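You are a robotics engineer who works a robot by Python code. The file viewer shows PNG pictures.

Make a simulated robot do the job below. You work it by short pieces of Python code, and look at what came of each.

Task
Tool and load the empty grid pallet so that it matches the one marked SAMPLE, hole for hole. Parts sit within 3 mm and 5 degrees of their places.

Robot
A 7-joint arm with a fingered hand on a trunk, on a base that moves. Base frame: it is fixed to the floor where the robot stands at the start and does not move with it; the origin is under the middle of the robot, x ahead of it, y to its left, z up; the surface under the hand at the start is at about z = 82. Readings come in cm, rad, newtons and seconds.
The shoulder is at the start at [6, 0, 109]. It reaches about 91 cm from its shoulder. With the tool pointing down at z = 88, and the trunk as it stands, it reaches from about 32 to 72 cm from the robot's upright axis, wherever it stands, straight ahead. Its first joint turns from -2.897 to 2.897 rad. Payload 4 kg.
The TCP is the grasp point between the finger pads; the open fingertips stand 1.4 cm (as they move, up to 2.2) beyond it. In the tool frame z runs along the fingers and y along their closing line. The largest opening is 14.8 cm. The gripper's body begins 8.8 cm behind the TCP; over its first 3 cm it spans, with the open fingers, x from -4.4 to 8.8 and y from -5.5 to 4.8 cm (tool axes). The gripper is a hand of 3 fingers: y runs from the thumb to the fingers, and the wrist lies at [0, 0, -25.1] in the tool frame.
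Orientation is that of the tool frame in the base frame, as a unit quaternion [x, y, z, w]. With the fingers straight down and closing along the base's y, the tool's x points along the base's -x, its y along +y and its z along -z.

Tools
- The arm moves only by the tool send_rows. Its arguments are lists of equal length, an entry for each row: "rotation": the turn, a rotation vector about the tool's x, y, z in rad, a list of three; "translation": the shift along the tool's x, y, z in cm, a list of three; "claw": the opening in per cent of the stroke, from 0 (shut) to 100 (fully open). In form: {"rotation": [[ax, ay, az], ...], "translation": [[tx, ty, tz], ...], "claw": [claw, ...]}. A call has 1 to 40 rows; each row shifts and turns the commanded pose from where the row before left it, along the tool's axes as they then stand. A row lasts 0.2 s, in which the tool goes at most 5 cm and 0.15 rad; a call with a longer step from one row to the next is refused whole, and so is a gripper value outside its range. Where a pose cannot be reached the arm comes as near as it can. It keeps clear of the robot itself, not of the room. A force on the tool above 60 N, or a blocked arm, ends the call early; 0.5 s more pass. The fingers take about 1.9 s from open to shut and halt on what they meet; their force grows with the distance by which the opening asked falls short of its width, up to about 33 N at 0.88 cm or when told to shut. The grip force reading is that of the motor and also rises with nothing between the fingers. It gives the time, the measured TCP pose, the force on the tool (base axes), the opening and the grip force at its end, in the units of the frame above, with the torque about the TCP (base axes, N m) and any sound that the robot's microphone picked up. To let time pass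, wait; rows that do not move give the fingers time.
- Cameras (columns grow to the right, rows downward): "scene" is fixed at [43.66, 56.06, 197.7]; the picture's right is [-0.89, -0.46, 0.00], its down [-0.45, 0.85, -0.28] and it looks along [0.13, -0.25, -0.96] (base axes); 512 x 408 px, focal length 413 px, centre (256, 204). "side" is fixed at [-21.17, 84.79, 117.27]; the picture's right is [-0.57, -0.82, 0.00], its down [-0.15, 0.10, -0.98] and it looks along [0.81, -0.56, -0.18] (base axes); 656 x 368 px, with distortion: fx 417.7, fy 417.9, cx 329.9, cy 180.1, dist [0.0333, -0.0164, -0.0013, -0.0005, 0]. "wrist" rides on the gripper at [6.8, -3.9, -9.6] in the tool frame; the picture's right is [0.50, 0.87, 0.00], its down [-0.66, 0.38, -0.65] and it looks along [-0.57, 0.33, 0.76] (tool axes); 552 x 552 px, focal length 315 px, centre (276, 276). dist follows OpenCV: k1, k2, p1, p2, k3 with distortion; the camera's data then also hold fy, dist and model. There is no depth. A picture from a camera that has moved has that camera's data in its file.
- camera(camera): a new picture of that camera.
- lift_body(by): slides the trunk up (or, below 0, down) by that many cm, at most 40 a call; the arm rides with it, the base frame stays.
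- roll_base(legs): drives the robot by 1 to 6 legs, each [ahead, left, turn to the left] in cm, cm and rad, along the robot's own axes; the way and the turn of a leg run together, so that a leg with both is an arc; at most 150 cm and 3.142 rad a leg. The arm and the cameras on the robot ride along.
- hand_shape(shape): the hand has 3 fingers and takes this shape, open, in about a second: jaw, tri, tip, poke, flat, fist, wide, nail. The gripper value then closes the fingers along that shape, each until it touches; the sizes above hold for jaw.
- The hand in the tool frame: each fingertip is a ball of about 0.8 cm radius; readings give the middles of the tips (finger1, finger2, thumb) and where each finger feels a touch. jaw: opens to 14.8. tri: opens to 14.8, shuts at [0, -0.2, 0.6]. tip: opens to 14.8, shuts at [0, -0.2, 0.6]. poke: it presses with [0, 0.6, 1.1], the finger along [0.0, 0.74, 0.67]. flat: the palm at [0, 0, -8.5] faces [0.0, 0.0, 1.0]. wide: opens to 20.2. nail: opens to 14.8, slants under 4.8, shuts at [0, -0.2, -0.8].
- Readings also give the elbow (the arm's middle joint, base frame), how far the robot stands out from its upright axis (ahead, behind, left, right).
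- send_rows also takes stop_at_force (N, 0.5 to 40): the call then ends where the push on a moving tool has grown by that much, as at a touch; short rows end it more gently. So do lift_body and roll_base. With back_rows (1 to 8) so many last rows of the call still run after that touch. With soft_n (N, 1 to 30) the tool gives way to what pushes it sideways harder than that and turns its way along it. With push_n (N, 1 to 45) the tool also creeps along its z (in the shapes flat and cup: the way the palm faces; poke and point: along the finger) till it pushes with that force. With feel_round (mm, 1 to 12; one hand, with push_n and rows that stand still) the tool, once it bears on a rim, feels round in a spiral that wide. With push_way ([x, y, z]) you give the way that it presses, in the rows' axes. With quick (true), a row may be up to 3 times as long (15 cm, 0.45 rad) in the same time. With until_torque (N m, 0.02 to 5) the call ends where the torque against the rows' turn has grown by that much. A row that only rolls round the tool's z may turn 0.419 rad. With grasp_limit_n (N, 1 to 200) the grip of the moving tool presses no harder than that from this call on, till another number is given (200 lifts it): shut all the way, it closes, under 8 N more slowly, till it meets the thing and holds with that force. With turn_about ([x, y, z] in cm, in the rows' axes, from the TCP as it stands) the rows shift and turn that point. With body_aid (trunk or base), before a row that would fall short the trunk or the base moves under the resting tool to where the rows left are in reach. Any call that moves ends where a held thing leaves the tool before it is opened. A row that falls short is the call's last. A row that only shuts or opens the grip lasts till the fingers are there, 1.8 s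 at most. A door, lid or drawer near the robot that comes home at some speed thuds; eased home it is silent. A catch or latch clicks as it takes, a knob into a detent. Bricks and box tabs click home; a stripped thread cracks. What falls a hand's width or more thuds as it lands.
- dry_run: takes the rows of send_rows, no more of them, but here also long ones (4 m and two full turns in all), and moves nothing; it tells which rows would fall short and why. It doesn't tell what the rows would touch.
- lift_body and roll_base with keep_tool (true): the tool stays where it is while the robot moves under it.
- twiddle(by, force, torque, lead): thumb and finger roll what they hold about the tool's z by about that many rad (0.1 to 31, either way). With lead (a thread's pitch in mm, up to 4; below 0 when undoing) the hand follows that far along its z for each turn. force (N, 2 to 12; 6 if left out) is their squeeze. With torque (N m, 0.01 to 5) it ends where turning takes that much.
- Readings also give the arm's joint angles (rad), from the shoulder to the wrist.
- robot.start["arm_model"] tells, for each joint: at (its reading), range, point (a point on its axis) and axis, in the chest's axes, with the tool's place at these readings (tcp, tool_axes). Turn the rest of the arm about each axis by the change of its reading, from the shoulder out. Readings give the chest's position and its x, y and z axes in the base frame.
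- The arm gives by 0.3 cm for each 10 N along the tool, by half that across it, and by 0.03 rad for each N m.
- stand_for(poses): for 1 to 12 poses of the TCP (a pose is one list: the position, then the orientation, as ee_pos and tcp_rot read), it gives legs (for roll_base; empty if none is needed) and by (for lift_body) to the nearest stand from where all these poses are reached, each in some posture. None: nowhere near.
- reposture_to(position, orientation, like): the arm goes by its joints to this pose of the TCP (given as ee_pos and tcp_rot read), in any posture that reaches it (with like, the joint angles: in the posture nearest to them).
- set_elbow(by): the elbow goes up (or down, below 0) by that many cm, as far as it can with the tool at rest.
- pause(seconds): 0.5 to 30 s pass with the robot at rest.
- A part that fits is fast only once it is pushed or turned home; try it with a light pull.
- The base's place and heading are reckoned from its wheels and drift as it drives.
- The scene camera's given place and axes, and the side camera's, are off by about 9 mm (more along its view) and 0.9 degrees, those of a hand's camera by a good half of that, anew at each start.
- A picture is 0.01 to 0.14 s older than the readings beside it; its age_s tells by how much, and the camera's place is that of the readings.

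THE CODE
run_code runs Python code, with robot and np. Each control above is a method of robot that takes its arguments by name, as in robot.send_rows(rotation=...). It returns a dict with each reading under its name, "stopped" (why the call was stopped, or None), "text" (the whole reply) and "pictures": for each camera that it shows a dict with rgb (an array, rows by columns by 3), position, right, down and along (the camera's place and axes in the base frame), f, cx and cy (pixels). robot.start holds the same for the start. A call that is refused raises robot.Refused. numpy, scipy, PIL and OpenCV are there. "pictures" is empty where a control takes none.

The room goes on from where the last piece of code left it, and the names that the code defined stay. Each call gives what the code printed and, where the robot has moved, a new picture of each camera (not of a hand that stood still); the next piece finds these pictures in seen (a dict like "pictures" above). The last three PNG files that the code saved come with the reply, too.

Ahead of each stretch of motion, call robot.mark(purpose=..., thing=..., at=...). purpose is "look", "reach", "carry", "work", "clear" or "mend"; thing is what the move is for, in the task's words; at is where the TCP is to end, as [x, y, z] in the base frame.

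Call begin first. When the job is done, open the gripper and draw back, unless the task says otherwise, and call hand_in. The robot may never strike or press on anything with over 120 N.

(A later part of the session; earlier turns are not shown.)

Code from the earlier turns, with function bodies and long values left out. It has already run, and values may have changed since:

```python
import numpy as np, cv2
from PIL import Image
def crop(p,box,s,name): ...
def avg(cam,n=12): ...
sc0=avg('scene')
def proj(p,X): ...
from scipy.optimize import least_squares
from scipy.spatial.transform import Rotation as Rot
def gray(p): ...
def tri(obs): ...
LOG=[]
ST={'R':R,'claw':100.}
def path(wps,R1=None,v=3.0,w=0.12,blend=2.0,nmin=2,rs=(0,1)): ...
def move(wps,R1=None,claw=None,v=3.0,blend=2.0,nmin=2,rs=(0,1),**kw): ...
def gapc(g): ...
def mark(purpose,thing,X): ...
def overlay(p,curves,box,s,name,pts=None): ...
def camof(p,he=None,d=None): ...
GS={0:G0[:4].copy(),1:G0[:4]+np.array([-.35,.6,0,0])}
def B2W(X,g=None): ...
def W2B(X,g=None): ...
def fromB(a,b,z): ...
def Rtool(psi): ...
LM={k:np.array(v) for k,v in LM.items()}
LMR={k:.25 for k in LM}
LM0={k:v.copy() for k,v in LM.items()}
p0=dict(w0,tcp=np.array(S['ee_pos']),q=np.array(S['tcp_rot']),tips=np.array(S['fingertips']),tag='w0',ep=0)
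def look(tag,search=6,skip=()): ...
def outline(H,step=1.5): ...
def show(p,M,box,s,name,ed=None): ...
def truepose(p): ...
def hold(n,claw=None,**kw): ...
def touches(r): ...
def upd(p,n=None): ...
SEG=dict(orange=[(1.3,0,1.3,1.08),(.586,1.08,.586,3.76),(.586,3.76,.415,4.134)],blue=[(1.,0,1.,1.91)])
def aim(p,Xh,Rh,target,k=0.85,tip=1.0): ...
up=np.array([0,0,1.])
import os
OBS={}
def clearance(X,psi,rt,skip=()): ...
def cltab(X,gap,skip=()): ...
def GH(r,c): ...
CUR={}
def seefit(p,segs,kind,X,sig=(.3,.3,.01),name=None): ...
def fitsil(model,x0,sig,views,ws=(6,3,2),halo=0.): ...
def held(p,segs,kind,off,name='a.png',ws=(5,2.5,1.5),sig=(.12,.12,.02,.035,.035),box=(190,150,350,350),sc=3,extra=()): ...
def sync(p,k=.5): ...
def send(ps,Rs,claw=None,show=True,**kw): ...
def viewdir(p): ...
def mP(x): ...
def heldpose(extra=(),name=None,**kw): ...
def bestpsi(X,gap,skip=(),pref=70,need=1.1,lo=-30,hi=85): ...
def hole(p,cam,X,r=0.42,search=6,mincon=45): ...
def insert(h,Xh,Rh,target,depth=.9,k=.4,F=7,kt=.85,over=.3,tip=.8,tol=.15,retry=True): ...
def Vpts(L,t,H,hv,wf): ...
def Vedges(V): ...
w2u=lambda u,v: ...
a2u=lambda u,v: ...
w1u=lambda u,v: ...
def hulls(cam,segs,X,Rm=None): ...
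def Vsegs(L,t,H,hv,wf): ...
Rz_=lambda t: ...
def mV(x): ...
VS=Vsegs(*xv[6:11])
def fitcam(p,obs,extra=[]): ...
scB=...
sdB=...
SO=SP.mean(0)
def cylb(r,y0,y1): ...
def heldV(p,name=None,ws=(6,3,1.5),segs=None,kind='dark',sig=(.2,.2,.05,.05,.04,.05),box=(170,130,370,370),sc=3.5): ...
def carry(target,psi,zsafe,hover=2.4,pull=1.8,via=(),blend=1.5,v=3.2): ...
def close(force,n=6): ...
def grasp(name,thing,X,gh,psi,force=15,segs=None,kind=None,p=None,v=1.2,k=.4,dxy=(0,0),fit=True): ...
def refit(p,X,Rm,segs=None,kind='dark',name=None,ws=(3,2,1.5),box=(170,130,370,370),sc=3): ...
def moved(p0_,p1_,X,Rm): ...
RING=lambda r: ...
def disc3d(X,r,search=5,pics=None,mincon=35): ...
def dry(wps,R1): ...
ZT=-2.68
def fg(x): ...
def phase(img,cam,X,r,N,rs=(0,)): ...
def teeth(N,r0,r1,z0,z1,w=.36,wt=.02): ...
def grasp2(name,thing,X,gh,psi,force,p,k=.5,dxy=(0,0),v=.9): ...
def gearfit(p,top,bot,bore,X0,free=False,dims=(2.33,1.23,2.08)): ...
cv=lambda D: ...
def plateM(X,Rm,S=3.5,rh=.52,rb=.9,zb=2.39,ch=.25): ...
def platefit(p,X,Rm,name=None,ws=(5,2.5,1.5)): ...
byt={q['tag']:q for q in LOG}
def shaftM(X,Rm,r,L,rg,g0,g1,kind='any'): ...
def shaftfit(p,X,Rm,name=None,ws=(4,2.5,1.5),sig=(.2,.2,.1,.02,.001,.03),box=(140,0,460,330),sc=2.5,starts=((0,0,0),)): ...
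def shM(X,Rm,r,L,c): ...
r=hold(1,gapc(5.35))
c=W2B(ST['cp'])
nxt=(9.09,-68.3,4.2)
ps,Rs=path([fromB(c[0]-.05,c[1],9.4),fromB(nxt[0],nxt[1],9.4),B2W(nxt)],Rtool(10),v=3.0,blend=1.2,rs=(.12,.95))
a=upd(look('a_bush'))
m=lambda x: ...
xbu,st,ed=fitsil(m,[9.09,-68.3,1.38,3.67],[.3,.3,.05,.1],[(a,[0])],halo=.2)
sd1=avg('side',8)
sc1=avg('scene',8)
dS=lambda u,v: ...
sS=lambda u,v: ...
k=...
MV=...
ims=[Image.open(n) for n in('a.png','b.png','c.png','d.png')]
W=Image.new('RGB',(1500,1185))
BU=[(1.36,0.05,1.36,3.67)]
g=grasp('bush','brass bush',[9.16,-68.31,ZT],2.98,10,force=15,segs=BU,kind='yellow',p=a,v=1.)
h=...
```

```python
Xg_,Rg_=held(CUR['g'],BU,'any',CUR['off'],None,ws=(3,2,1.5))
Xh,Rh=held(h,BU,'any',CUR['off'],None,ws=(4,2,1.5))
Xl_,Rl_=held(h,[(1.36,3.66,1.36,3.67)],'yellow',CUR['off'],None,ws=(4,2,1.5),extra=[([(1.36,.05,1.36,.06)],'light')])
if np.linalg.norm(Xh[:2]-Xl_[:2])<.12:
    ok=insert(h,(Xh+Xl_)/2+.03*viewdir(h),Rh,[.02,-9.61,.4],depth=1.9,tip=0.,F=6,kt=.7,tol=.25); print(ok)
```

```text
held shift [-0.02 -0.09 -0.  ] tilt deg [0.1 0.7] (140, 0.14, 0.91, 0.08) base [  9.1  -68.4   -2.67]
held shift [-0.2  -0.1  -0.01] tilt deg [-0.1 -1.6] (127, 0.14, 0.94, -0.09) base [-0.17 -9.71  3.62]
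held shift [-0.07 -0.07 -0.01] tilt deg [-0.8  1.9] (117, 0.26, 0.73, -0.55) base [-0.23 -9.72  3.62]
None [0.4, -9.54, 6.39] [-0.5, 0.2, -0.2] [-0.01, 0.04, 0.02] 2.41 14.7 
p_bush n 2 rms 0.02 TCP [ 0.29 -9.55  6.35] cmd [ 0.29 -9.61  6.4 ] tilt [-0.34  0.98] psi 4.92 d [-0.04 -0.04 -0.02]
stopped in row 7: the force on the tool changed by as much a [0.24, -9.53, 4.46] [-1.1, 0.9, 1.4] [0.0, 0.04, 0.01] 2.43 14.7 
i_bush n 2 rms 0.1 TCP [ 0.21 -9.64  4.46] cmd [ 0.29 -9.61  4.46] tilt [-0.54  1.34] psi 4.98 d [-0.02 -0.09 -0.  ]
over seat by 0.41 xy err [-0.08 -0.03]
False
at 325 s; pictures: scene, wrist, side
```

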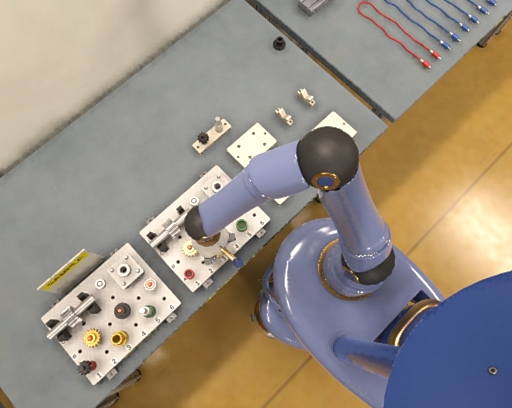

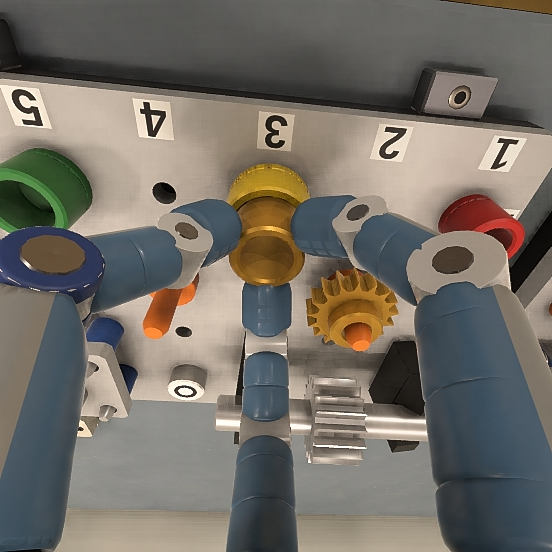

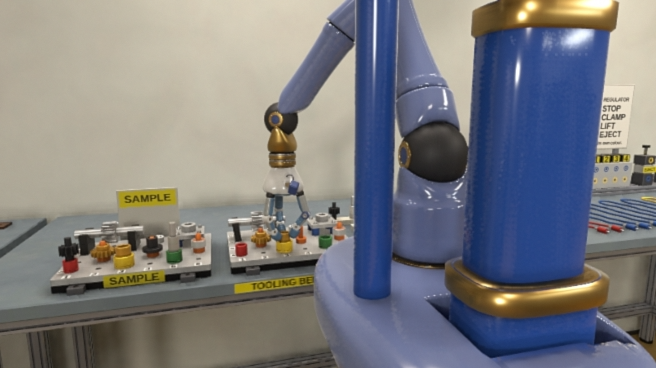

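```python
SHD=(.98,14.0,.09)
def shfit(p,X,Rm=np.eye(3),sig=(.2,.3,.05,.01,.001,.01),ws=(4,2,1.5),name=None,box=(100,0,480,400),sc=2):
    m=lambda x:shM(np.array(X)+x[:3],Rot.from_rotvec(x[3:]).as_matrix()@Rm,*SHD)
    x,st,ed=fitsil(m,np.zeros(6),sig,[(p,[0])],ws,halo=.1); M=m(x)
    if name: show(p,M,box,sc,name,ed[0])
    print('shaft',M[0][1].round(2),np.degrees(Rot.from_matrix(M[0][2]).as_rotvec()).round(1),st); return M[0][1:3]
shfit(CUR['i'],[12,-4.8,3.99])
OBS['bush']=[(0,-9.6,1.4,4.4)]
mark('clear','brass bush',fromB(.1,-9.6,9)); hold(1,gapc(4.0))
c=W2B(ST['cp']); nxt=(12.0,-4.8,8.2); mark('mend','gear shaft, to free the leaning V-block',fromB(12,-4.8,5.67))
ps,Rs=path([fromB(c[0],c[1],9.0),fromB(nxt[0],nxt[1],9.0),B2W(nxt)],Rtool(-60),v=2.2,blend=1.5,rs=(.15,.95))
k=next(i for i,q in enumerate(ps) if W2B(q)[2]>7); send(ps,Rs,[gapc(4.0)]*k+[gapc(5.0)]*(len(ps)-k)); print(ST['R']['fingertips'])
a=upd(look('a_mend')); Xa,Ra=shfit(a,[12,-4.8,3.99])
def vfit(p,b,tilts=(0,-3,-6,-9),name=None):
    best=None
    for t in tilts:
        m=lambda x:[(VS,np.array([12+x[0],b+x[1],abs(x[2])*.78]),Rot.from_rotvec([x[2],0,x[3]]).as_matrix(),'dark')]
        x,st,ed=fitsil(m,[0,0,np.radians(t),0],[.08,.08,.05,.01],[(p,[0])],(4,2,1.5))
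        if best is None or st[0]*st[2]>best[1][0]*best[1][2]: best=(x,st,ed,m(x))
    x,st,ed,M=best; print('V',b,x[:2].round(2),'tilt,yaw',np.degrees(x[2:]).round(1),st)
    if name: show(p,M,(140,0,480,330),2.4,name,ed[0])
vfit(a,0,name='a.png')
```

```text
shaft [12.01 -4.72  3.89] [-0.4 -0.   0.5] (122, 0.36, 0.78, -0.22)
None [0.25, -9.53, 4.43] [-0.2, -0.2, 0.0] [-0.01, -0.02, 0.03] 4.01 0.1 
None [11.98, -4.73, 8.25] [0.9, 0.5, 0.2] [0.03, 0.01, -0.03] 5.03 0.1 
[[2.91, 1.57, 0.6], [-2.91, 1.54, 0.63], [-0.02, -3.27, 0.57]]
a_mend n 3 rms 0.03 TCP [11.89 -4.77  8.22] cmd [12.  -4.8  8.2] tilt [ 0.04 -0.03] psi -59.69 d [-0.07 -0.05 -0.04]
shaft [11.97 -4.75  4.15] [1.2 0.  0.2] (375, 0.15, 0.98, 0.33)
V 0 [0.08 0.06] tilt,yaw [-7.8  0. ] (274, 0.21, 0.86, 0.0)
at 331 s; pictures: scene, wrist, side, a.png
```

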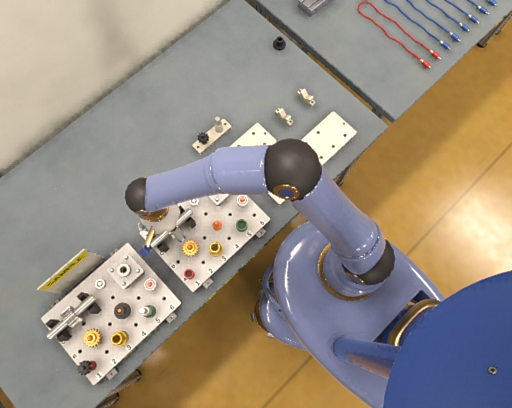

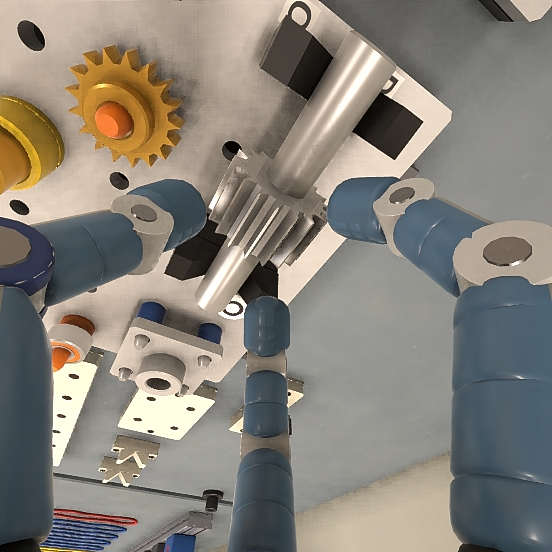

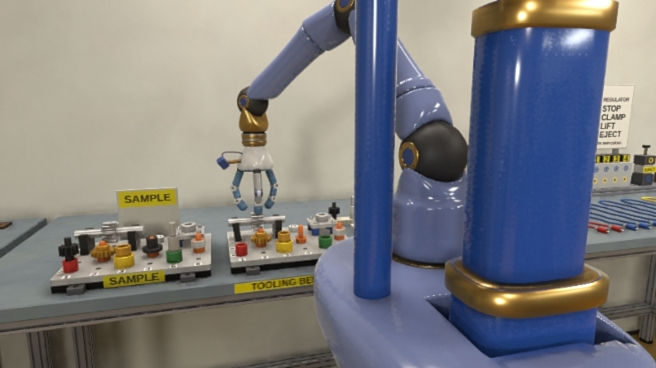

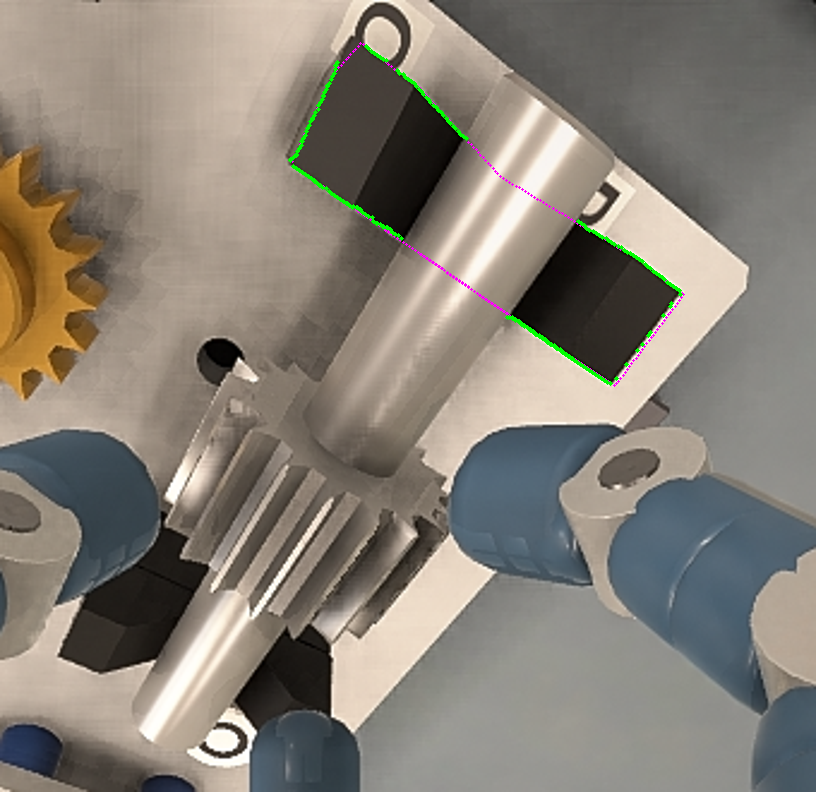

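```python
sync(a,.5); Tg=fromB(12.02,-4.76,5.65)
r=move([Tg],Rtool(-60),v=.8,stop_at_force=4)
if not r['stopped']:
    close(26); g=upd(look('g_mend')); Xg,Rg=shfit(g,Xa,Ra,sig=(.2,.3,.1,.02,.001,.02))
    r=move([ST['cp']+up*.9],v=.35,stop_at_force=20); print(r['fingertips'],touches(r))
    q=upd(look('l_mend')); Xl,Rl=shfit(q,*moved(g,q,Xg,Rg),sig=(.2,.3,.3,.03,.001,.02),ws=(6,3,1.5)); vfit(q,0,name='a.png')
    s=avg('side',4); crop(s,(220,195,295,255),9,'b.png')
```

```text
None [12.1, -4.67, 5.55] [0.0, 0.3, -0.3] [-0.01, -0.01, 0.0] 5.03 0.1 
None [12.25, -4.72, 5.61] [2.8, -1.1, 0.7] [0.01, -0.02, -0.02] 3.83 0.0 
None [12.22, -4.72, 5.58] [0.8, -1.0, 0.0] [-0.04, -0.08, -0.02] 3.66 26.0 
[[1.79, 1.46, 0.59], [-2.07, 1.26, 0.62], [0.03, -2.83, 0.49]] {'touch': [[1.5, 1.14, 1.02], [-1.78, 1.07, 1.01], [0.02, -2.41, 0.73]]}
g_mend n 1 rms 0.01 TCP [12.04 -4.71  5.65] cmd [12.02 -4.76  5.65] tilt [ 0.13 -0.07] psi -59.71 d [-0.07 -0.01  0.04]
shaft [11.94 -4.79  4.18] [1.5 0.  0.2] (410, 0.14, 0.95, 0.21)
None [12.14, -4.75, 6.45] [0.3, 0.7, -6.3] [0.03, -0.03, 0.02] 3.66 25.3 
[[1.85, 1.31, 0.58], [-2.07, 1.26, 0.62], [0.03, -2.83, 0.49]] {'touch': [[1.51, 1.13, 0.96], [-1.78, 1.04, 0.94], [-0.02, -2.4, 0.7]]}
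l_mend n 2 rms 0.06 TCP [11.99 -4.78  6.39] cmd [12.02 -4.76  6.55] tilt [ 0.03 -0.01] psi -59.71 d [-0.17 -0.01  0.01]
shaft [11.88 -4.85  4.88] [1.4 0.1 0.2] (425, 0.17, 0.91, 0.22)
V 0 [0.05 0.03] tilt,yaw [ 0.2 -0. ] (298, 0.24, 0.92, 0.0)
at 335 s; pictures: scene, wrist, side, a.png, b.png
```

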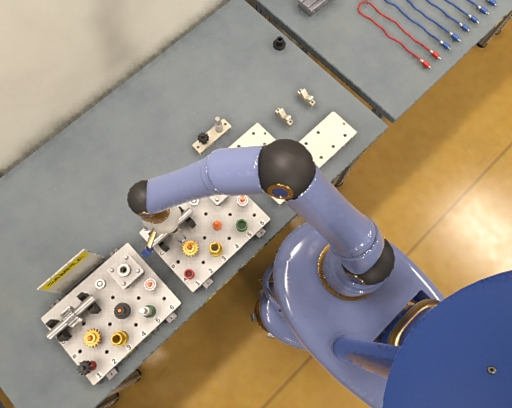

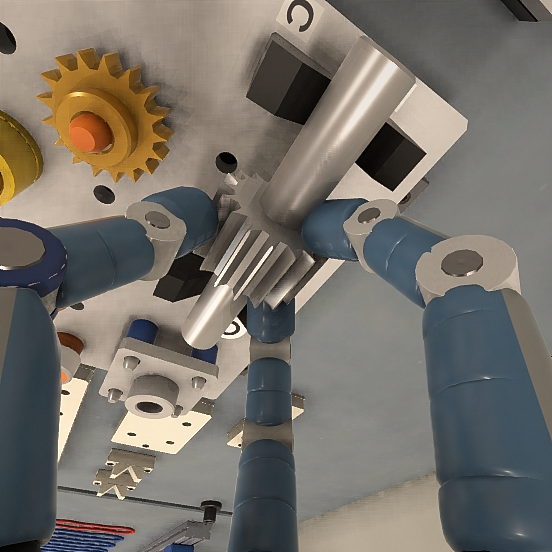

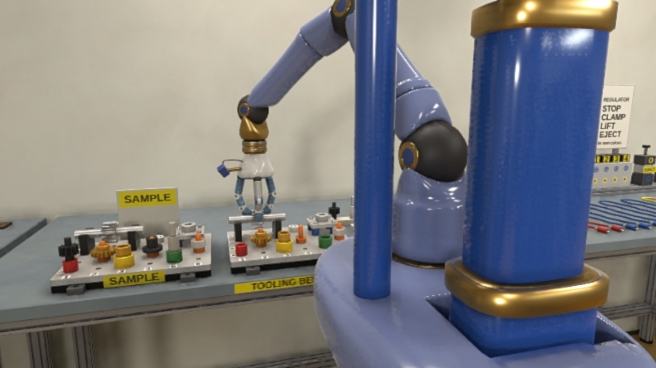

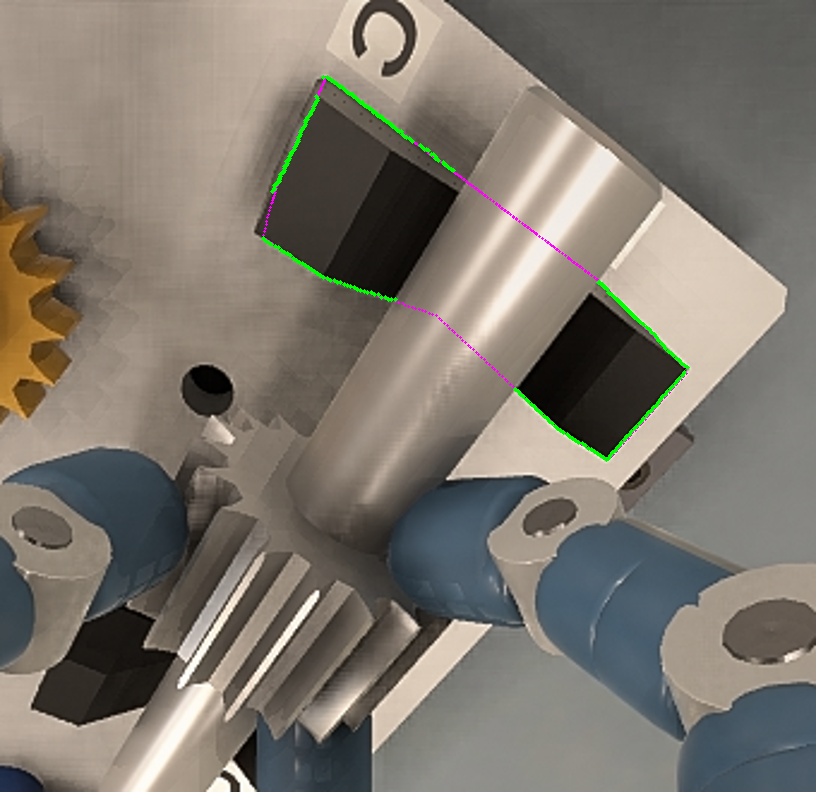

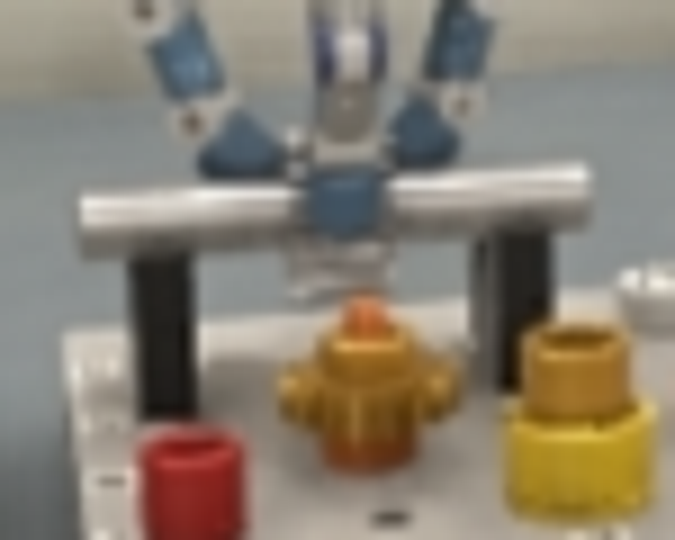

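```python
Tg,Rg_=aim(q,Xl,Rl,[12.0,-4.8,4.05],.85,0.); sync(q,.4); print(W2B(Tg).round(2)); mark('mend','gear shaft back into the V-blocks',Tg)
r=move([Tg+up*.5],Rg_,v=.3,nmin=2)
r=move([Tg-up*.55],v=.25,stop_at_force=8); i=upd(look('i_mend')); Xi,Ri=shfit(i,*moved(q,i,Xl,Rl),sig=(.2,.3,.2,.03,.001,.02)); vfit(i,0,(0,))
if r['stopped']:
    mark('clear','gear shaft',fromB(12.1,-4.8,9.5)); r=hold(1,gapc(4.85)); print(r['fingertips'],touches(r))
    q2=upd(look('o_mend')); shfit(q2,Xi,Ri); vfit(q2,0,(0,))
```

```text
[12.11 -4.7   5.56]
None [12.13, -4.59, 6.12] [0.7, -0.5, -6.8] [0.02, -0.01, 0.0] 3.63 26.0 
stopped in row 6: the force on the tool changed by as much a [12.05, -4.72, 5.62] [1.9, 0.2, -3.9] [0.1, -0.02, -0.01] 3.69 26.0 
i_mend n 1 rms 0.0 TCP [12.03 -4.73  5.57] cmd [12.11 -4.7   5.62] tilt [ 0.04 -1.05] psi -59.96 d [-0.  0. -0.]
shaft [11.9  -4.77  4.1 ] [0.5 0.1 0.1] (414, 0.17, 0.95, 0.2)
V 0 [-0.01 -0.02] tilt,yaw [0.1 0. ] (317, 0.23, 0.94, 0.0)
None [12.12, -4.67, 5.6] [0.2, -0.3, 0.7] [0.02, -0.04, -0.04] 4.89 0.1 
[[2.68, 1.62, 0.55], [-2.79, 1.57, 0.58], [0.01, -3.15, 0.49]] {}
o_mend n 0 rms None TCP [12.01 -4.65  5.61] cmd [12.11 -4.7   5.62] tilt [-0.03 -1.1 ] psi -59.99 d [0. 0. 0.]
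shaft [11.97 -4.7   4.16] [0.6 0.1 0.2] (433, 0.14, 0.94, 0.14)
V 0 [0.09 0.04] tilt,yaw [ 0.3 -0. ] (281, 0.26, 0.94, 0.0)
at 339 s; pictures: scene, wrist, side
```

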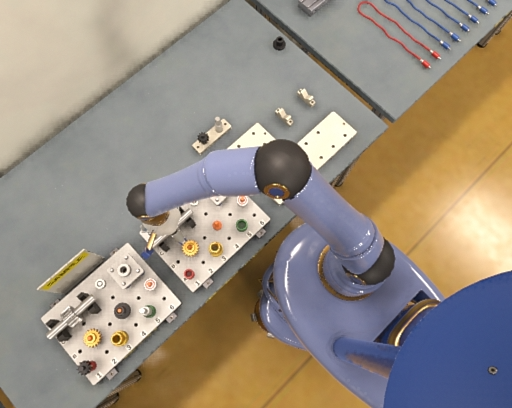

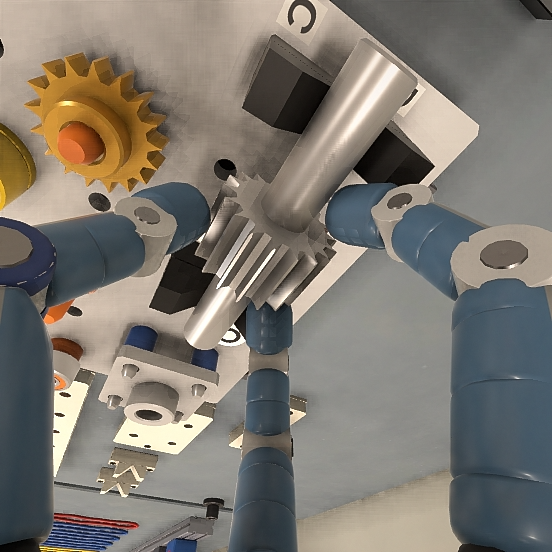

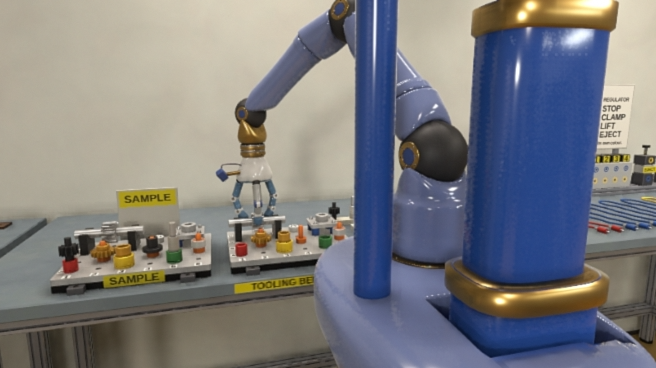

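```python
c=W2B(ST['cp']); nxt=(26.55,-29.05,6.6); mark('reach','black pinion',B2W(nxt))
print(cltab([26.55,-29.05,2.1],4.8,['pinion']))
ps,Rs=path([fromB(c[0],c[1],9.6),fromB(nxt[0],nxt[1],9.6),B2W(nxt)],Rtool(-30),v=2.6,blend=1.2,rs=(.15,.95)); send(ps,Rs,gapc(4.85))
a=upd(look('a_pinion')); crop(a,(200,130,340,280),6,'a.png')
```

```text
{-30: 3.0, -20: 2.6, -10: 1.9, 0: 1.2, 10: 0.5, 20: -0.5, 30: -1.0, 40: -0.7, 50: 0.2, 60: 1.0, 70: 1.7, 80: 2.4, 90: 3.0}
None [26.5, -28.95, 6.63] [0.0, -0.2, -0.3] [-0.01, 0.0, -0.01] 4.83 0.0 
a_pinion n 0 rms None TCP [ 26.42 -28.94   6.65] cmd [ 26.55 -29.05   6.6 ] tilt [-0.44  0.18] psi -30.26 d [0. 0. 0.]
at 343 s; pictures: scene, wrist, side, a.png
```

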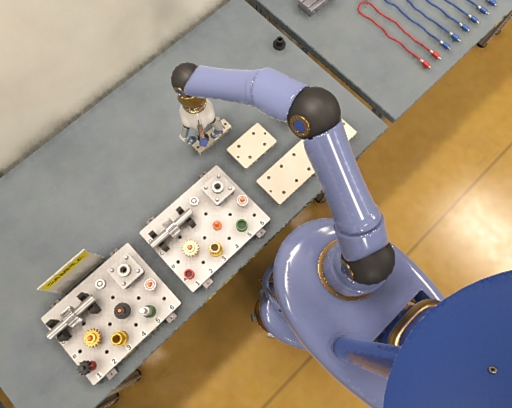

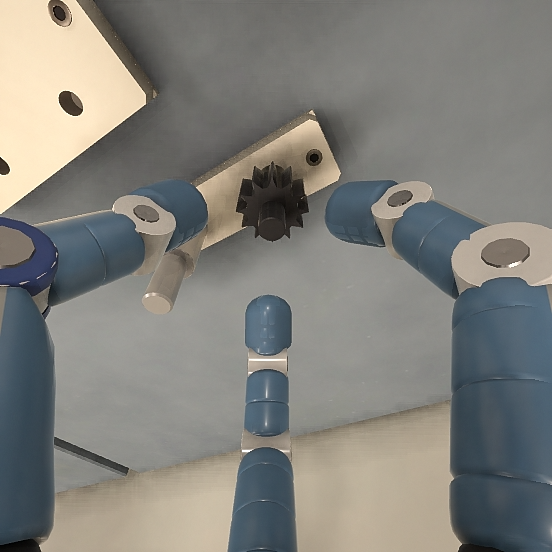

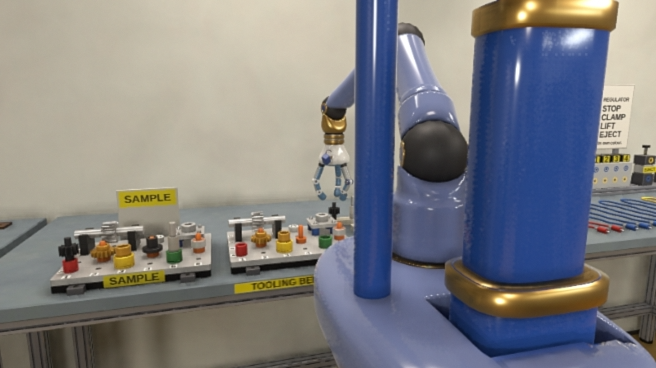

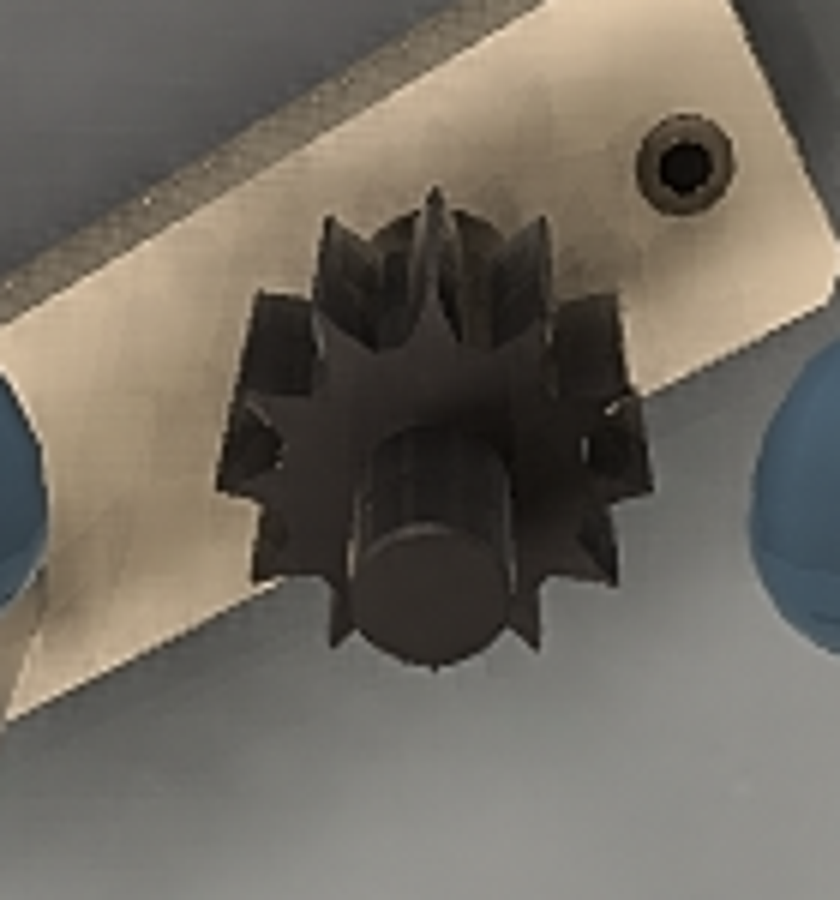

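```python
def PN(rl,z0,z1,rt,rs,zt,rr=1.25): return [(rl,1.5,rl,z0),(rr,z0,rr,z1),(rs,z1,rs,zt-.05)]+teeth(12,rr,rt,z0,z1,w=.3)
m=lambda x:[(PN(*x[3:9]),np.array([x[0],x[1],ZT]),Rz_(x[2]),'dark')]
xpn,st,ed=fitsil(m,[26.55,-29.05,np.radians(0),.8,3.4,5.0,1.8,.6,6.66],[.2,.2,.08,.05,.3,.3,.1,.05,.1],[(a,[0]),(byt['g_v2'],[0]),(byt['a_v2'],[0]),(byt['a_v1'],[0])],(4,2.5,1.5),halo=.1); print(xpn.round(2),np.degrees(xpn[2]),st)
x1,st,ed=fitsil(lambda x:m(np.r_[x,xpn[3:]]),xpn[:3],[.2,.2,.05],[(a,[0])],(3,2,1.5),halo=.1); print(x1.round(2),np.degrees(x1[2]),st)
show(a,m(np.r_[x1,xpn[3:]]),(220,150,330,255),5,'a.png',ed[0])
zt=xpn[5]
print('loose',phase(gray(sc0),scB,[26.55,-29.05,ZT+zt],1.6,12,(-.1,0,.1)),'sample',phase(gray(sc0),scB,SO+[0,0,.4+zt],1.6,12,(-.1,0,.1)),phase(gray(sc0),scB,SO+[0,0,.4+zt-.5],1.7,12,(-.1,0,.1)))
```

```text
[ 26.73 -28.94   0.     0.86   3.3    5.01   1.71   0.58   6.69] 0.08867188043990425 (499, 0.24, 0.83, 0.03)
[ 26.72 -28.93   0.  ] 0.14154269331316585 (187, 0.21, 0.93, -0.01)
loose (21.3, 0.34, 11) sample (4.5, 0.25, 11) (12.9, 0.28, 5)
at 343 s; pictures: a.png
```

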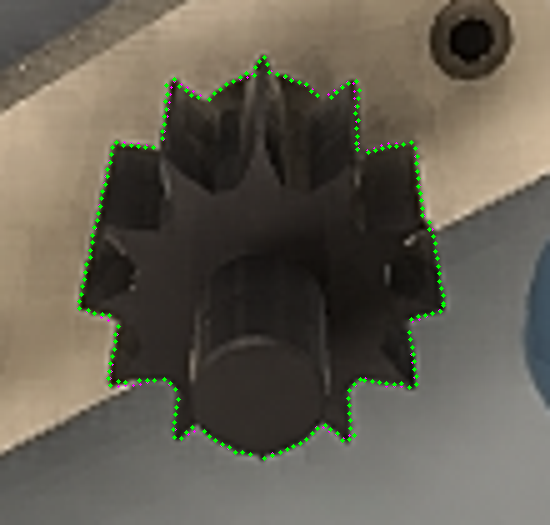

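```python
PS=PN(*xpn[3:9]); X0=np.array([x1[0],x1[1],ZT]); R0=Rz_(x1[2])
g=grasp2('pinion','black pinion',X0,4.15,-15,16,a,k=.5,v=1.1)
if g:
    Xg,Rg=refit(g,X0,R0,PS,'dark',None,ws=(5,2.5,1.5))
    h=carry(GH('A',1)+[0,0,.4],-15,6.5,hover=3.0,pull=2.0,v=2.8); print(ST['R']['fingertips'])
    Xh,Rh=refit(h,*moved(g,h,Xg,Rg),PS,'dark','a.png',ws=(6,3,1.5),box=(190,130,350,320),sc=4)
    print(seefit(h,SEG['red'],'red',GH('A',1)))
```

```text
None [26.86, -29.0, 2.19] [-0.2, 0.8, 0.3] [0.0, -0.01, -0.02] 4.83 0.1 
None [26.83, -29.02, 2.14] [-0.8, -0.5, -0.1] [-0.01, 0.03, 0.0] 2.83 16.0 
[[1.84, 1.01, 0.46], [-1.84, 1.09, 0.47], [-0.02, -2.01, 0.43]] {'touch': [[1.53, 0.84, 0.46], [-1.48, 0.86, 0.47], [0.07, -1.62, 0.57]]}
g_pinion n 0 rms None TCP [ 26.75 -28.98   2.04] cmd [ 26.72 -28.93   2.07] tilt [-0.17 -0.1 ] psi -15.21 d [0. 0. 0.]
off [0.06 0.04 4.72]
base [ 26.65 -29.    -2.69] rot [-1.2  1.3  0.3] (169, 0.31, 0.78, 0.18)
None [26.78, -28.9, 4.15] [0.3, 0.5, -2.2] [0.0, -0.05, -0.04] 2.82 16.0 
None [0.08, -0.03, 8.1] [-0.6, 0.8, -2.7] [-0.01, 0.02, -0.01] 2.81 15.7 
h_pinion n 1 rms 0.02 TCP [-0.02 -0.08  8.1 ] cmd [ 0.02 -0.07  8.12] tilt [-0.17 -0.11] psi -15.25 d [-0.07 -0.   -0.03]
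[[1.88, 1.01, 0.51], [-1.81, 1.08, 0.5], [0.01, -2.05, 0.62]]
base [ 0.01 -0.1   3.46] rot [-0.8 -1.5  0.2] (154, 0.25, 0.86, -0.17)
(array([ 0.01290124, -0.00767631, -0.00215689]), (98, 0.14, 0.97, 0.0))
at 354 s; pictures: scene, wrist, side, a.png
```

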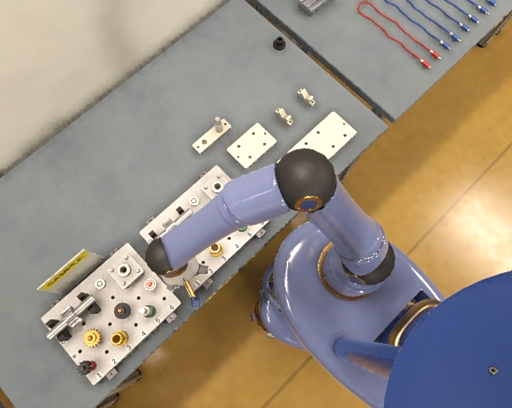

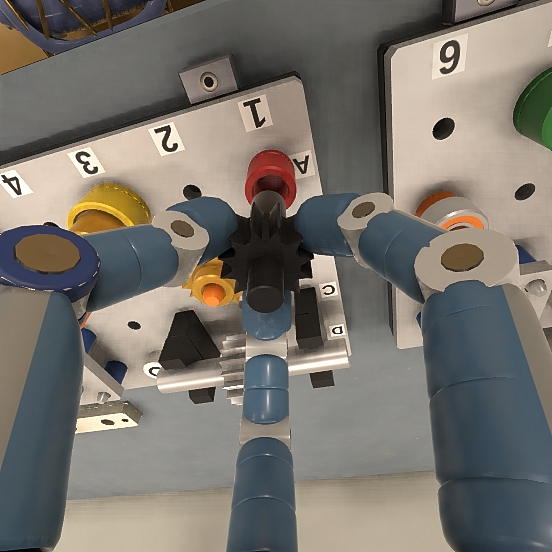

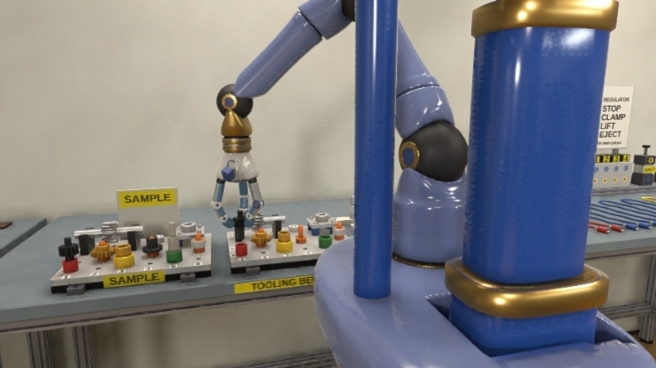

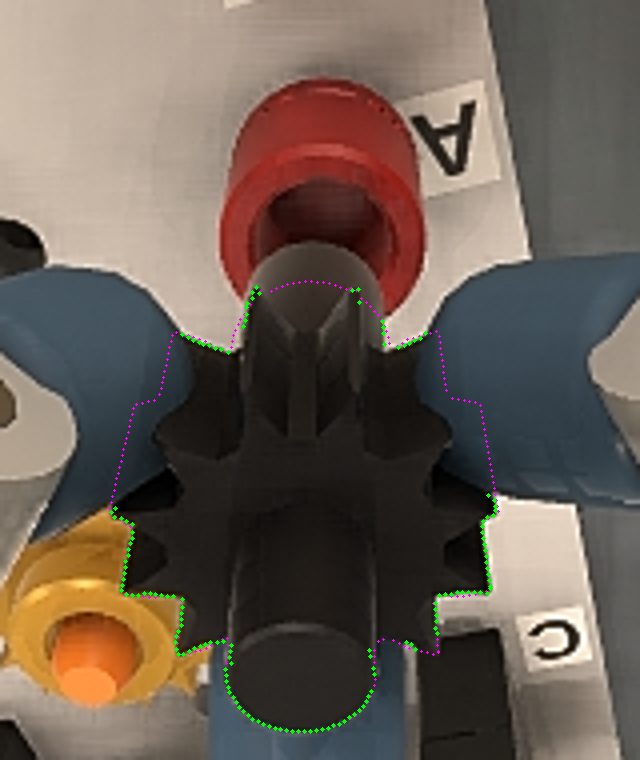

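```python
PS2=[(.8,.42,.84,.52),(.84,.52,.84,3.3)]+PS[1:]
Xh,Rh=refit(h,Xh,Rh,PS2,'any',None,ws=(3,2,1.5))
ok=insert(h,Xh+.05*viewdir(h),Rh,[.01,0,.38],depth=1.5,tip=-.4,F=6,kt=.6,tol=.25); print(ok)
```

```text
base [-0.02 -0.09  3.45] rot [-0.6 -1.   0.3] (231, 0.26, 0.9, -0.17)
None [-0.03, 0.06, 7.03] [-0.3, -0.8, -1.9] [0.03, 0.02, 0.02] 2.8 16.0 
p_pinion n 1 rms 0.02 TCP [-0.05 -0.09  7.06] cmd [ 0.06 -0.02  6.98] tilt [-0.23  0.42] psi -15.12 d [-0.07 -0.07  0.05]
stopped in row 7: the force on the tool changed by as much a [0.28, -0.09, 4.98] [-1.6, 1.1, 0.5] [0.05, 0.01, 0.03] 2.78 15.6 
i_pinion n 1 rms 0.02 TCP [ 0.15 -0.08  4.92] cmd [ 0.06 -0.02  4.98] tilt [-0.16  0.48] psi -15.13 d [-0.11 -0.03 -0.01]
over seat by -0.11 xy err [ 0.09 -0.06]
True
at 357 s; pictures: scene, wrist, side
```

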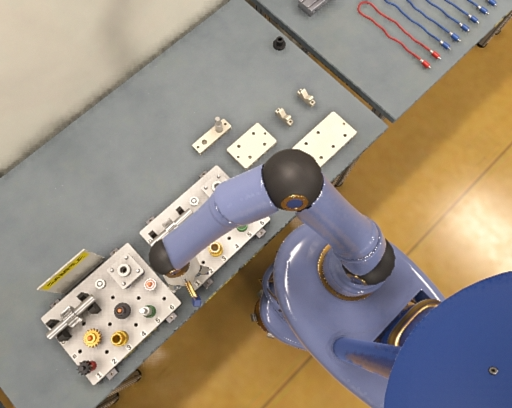

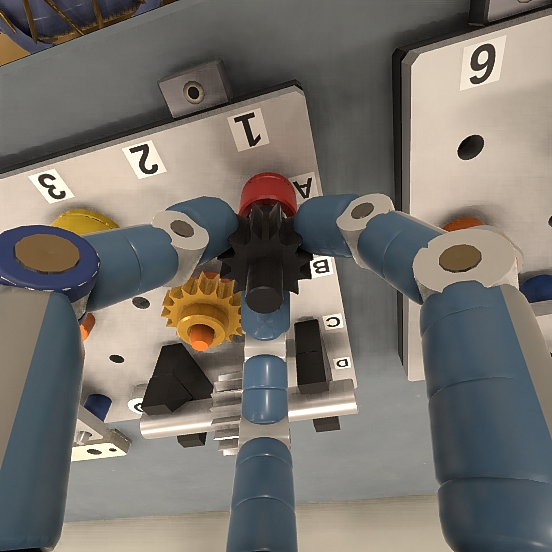

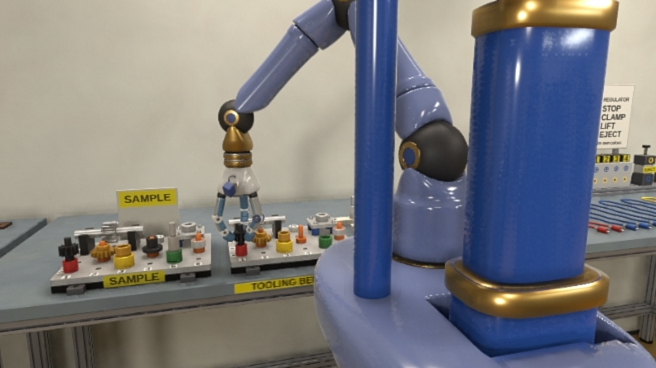

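```python
OBS['pinion']=[(0,0,1.75,5.4),(0,0,.6,7.1)]
byt={q['tag']:q for q in LOG}
FL=lambda rd,hd,rh,hh:[(rd,.03,rd,hd),(rh,hd,rh,hh)]
m=lambda x:[(FL(*x[2:6]),np.array([x[0],x[1],ZT]),None,'dark')]
xf,st,ed=fitsil(m,[36.2,-70,2.1,.8,1.15,3.1],[.5,.5,.2,.2,.2,.2],[(byt[t],[0]) for t in('a_shaft','g2_shaft','a_bush','g_bush')]+[(p0,[0])],(6,3,1.5),halo=.1); print('flange',xf.round(2),st)
rb=W2B(np.r_[ST['R']['robot x, y, heading'][:2],0]); print('robot',rb.round(2),ST['R']['robot x, y, heading'][2]-GS[1][3])
print(cltab(GH('B',4)+[0,0,3.9],3.6,['o3']))
c=W2B(ST['cp']); mark('clear','black pinion',fromB(c[0],c[1],10)); hold(1,gapc(4.7))
mark('reach','black flange',fromB(xf[0],xf[1],0))
move([fromB(c[0],c[1],10.2),fromB(8,-9,10.2)],Rtool(50),v=2.6,blend=1.0,rs=(.22,1))
d=np.array([-33.4,-58.5])-rb[:2]
R=robot.roll_base(legs=[[float(d[0]),float(d[1]),0.]]); print(R['text']); ST['R']=R
```

```text
flange [ 36.11 -69.77   2.07   0.79   1.16   2.88] (417, 0.31, 0.78, 0.07)
robot [-34.23 -30.21 -84.79] -0.002830357860196586
{-30: 1.8, -20: 1.7, -10: 1.5, 0: 1.2, 10: 1.0, 20: 1.0, 30: 1.2, 40: 1.2, 50: 1.2, 60: 1.3, 70: 1.7, 80: 1.8, 90: 1.8}
None [0.27, -0.15, 4.91] [-0.5, -0.3, -0.2] [0.0, -0.03, -0.03] 4.77 0.1 
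None [7.98, -9.06, 10.07] [-0.1, 0.7, -0.8] [0.0, -0.02, -0.06] 4.77 0.1 
time: 364.0
ee_pos: [58.9, 13.48, 94.78]
tcp_rot: [-0.01, 1.0, 0.0, -0.001]
ft_force: [-0.2, -0.2, 0.0]
torque: [-0.02, -0.02, 0.01]
finger_gap: 4.77
finger_force: 0.1
shape: jaw
fingertips: [[2.68, 1.57, 0.61], [-2.67, 1.54, 0.6], [0.02, -3.09, 0.57]]
joint angles: [0.229, 0.569, 0.977, 1.946, -0.585, 0.939, -0.883]
elbow: [36.45, -3.21, 136.38]
trunk travel left (down, up): [-52.7, 6.3]
robot x, y, heading: [12.19, 6.68, -0.331]
stands out: [47.2, 33.3, 32.8, 32.8]
chest position: [12.19, 6.65, 109.25]
chest axes: [[0.9453, -0.3263, 0.0001], [0.3263, 0.9453, -0.0006], [0.0001, 0.0006, 1.0]]
at 364 s; pictures: scene, wrist, side
```

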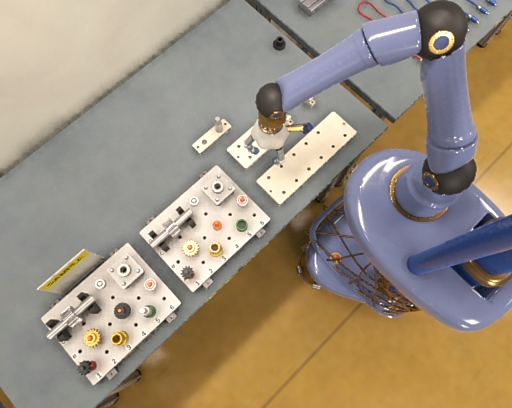

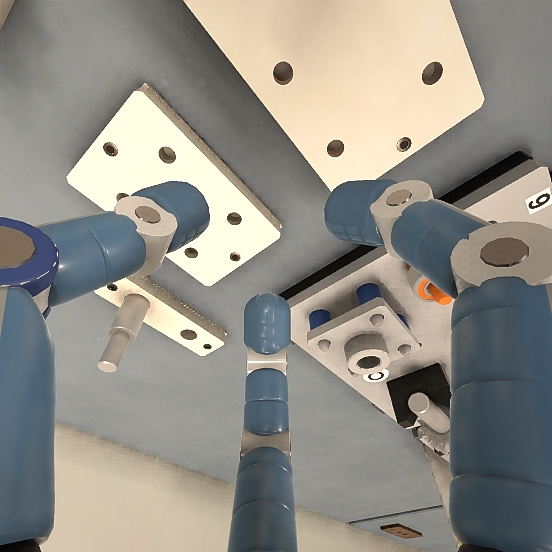

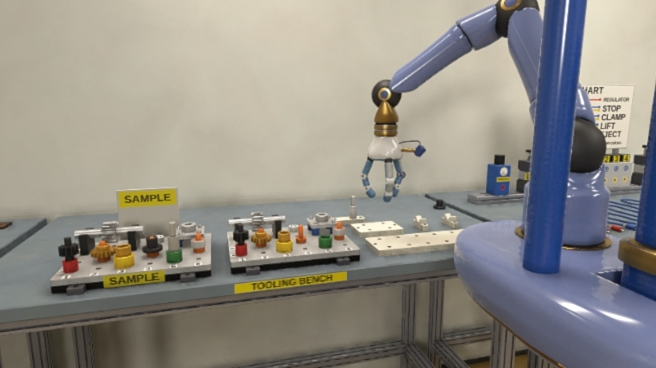

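```python
EP=2; GS[2]=GS[1].copy()
ST['cp']=np.array(R['ee_pos']); ST['cR']=Rot.from_quat(R['tcp_rot'])
for k,X in dict(hb1=(-.79,-34.98),ho1=(5.42,-34.98),ho2=(5.42,-40.18),hv1=(13.8,-35.5),hv2=(18.6,-35.5),hv3=(13.8,-41.5)).items(): LM[k]=np.array([*X,-1.18]); LM0[k]=LM[k].copy(); LMR[k]=.46
p=look('s2',14,skip=['rs1','rs2','vs1','vs2','ps1','ps2']); print({k:v.round(1).tolist() for k,v in p['obs'].items()})
ks=[k for k in p['obs'] if isinstance(k,str)]
rr=least_squares(lambda g:np.r_[(proj(camof(p),B2W(np.array([LM[k] for k in ks]),g))-np.array([p['obs'][k] for k in ks])).ravel()/.3,(g-GS[1])/np.array([1,1,.08,.01])],GS[1],loss='soft_l1')
GS[2]=rr.x; print(GS[2].round(4),(GS[2]-GS[1]).round(3),(rr.fun[:-4]*.3).round(1))
ST['cp'],ST['cR']=truepose(p); print(W2B(ST['cp']).round(2),W2B(np.r_[R['robot x, y, heading'][:2],0]).round(2))
dry([fromB(36.1,-69.8,8),fromB(36.1,-69.8,-.3)],Rtool(60))
```

```text
{'hb1': [432.3, 73.7], 'ho1': [335.6, 148.6], 'ho2': [283.2, 73.5], 'hv1': [234.4, 218.9], 'hv2': [191.3, 253.1], 'hv3': [167.3, 155.3]}
[62.3946 51.7325 84.7762 -0.3226] [-0.187  0.031 -0.015  0.001] [ 0.2 -0.1 -0.   0.2 -0.2  0.3  0.  -0.1  0.1 -0.1 -0.1 -0.1]
[  8.72 -37.39  10.01] [-33.33 -58.64 -84.78]
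every row is in reach
fingertips at the last pose, as now bent (base frame): [[71.6, -25.0, 83.8], [77.0, -24.0, 83.8], [75.2, -29.1, 83.8]]
at 364 s; pictures: scene, wrist, side
```

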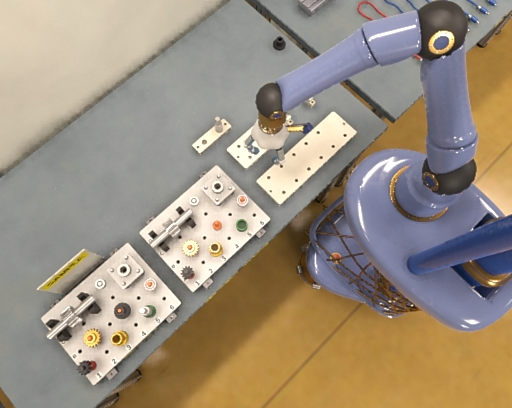

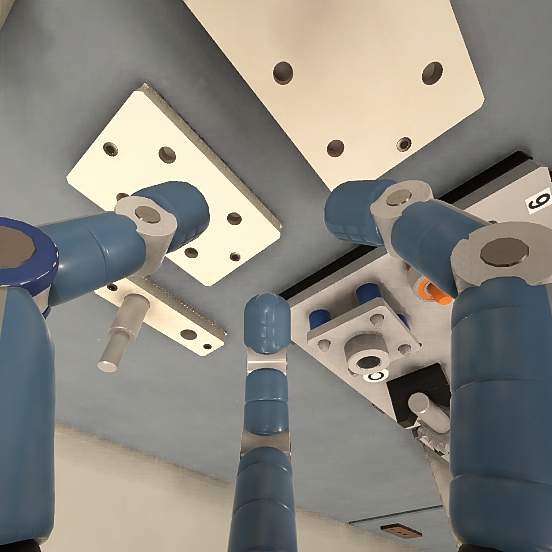

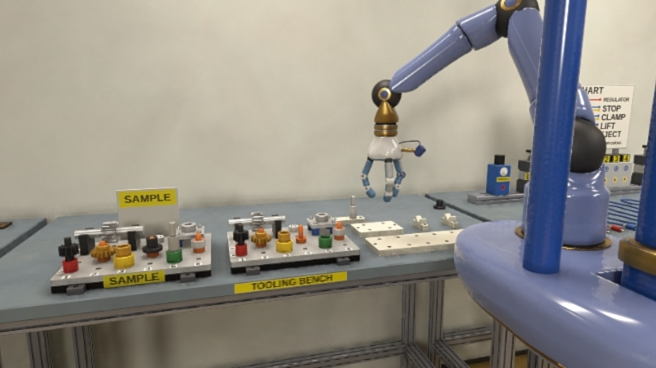

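```python
SKIP=['rs1','rs2','vs1','vs2','ps1','ps2']
_look=look
def look(tag,search=6,skip=SKIP): return _look(tag,search,skip)
mark('reach','black flange',fromB(36.1,-69.8,0))
move([fromB(22,-56,9),fromB(36.1,-69.8,6.5),fromB(36.1,-69.8,3.6)],Rtool(60),claw=gapc(3.7),v=3.2,blend=3)
a=upd(look('a_flange'))
m=lambda x:[(FL(*x[2:6]),np.array([x[0],x[1],ZT]),None,'dark')]
xf2,st,ed=fitsil(m,xf,[.4,.4,.08,.08,.08,.1],[(a,[0])],(7,3,1.5),halo=.1); print(xf2.round(2),st); show(a,m(xf2),(200,130,340,270),4.5,'a.png',ed[0])
```

```text
None [36.29, -69.86, 3.71] [-0.3, 0.4, 0.0] [0.03, -0.01, 0.02] 3.72 0.0 
a_flange n 0 rms None TCP [ 36.24 -69.91   3.69] cmd [ 36.1 -69.8   3.6] tilt [-0.07  0.09] psi 60.07 d [0. 0. 0.]
[ 36.08 -69.87   2.11   0.7    1.23   2.76] (173, 0.15, 0.97, 0.0)
at 368 s; pictures: scene, wrist, side, a.png
```

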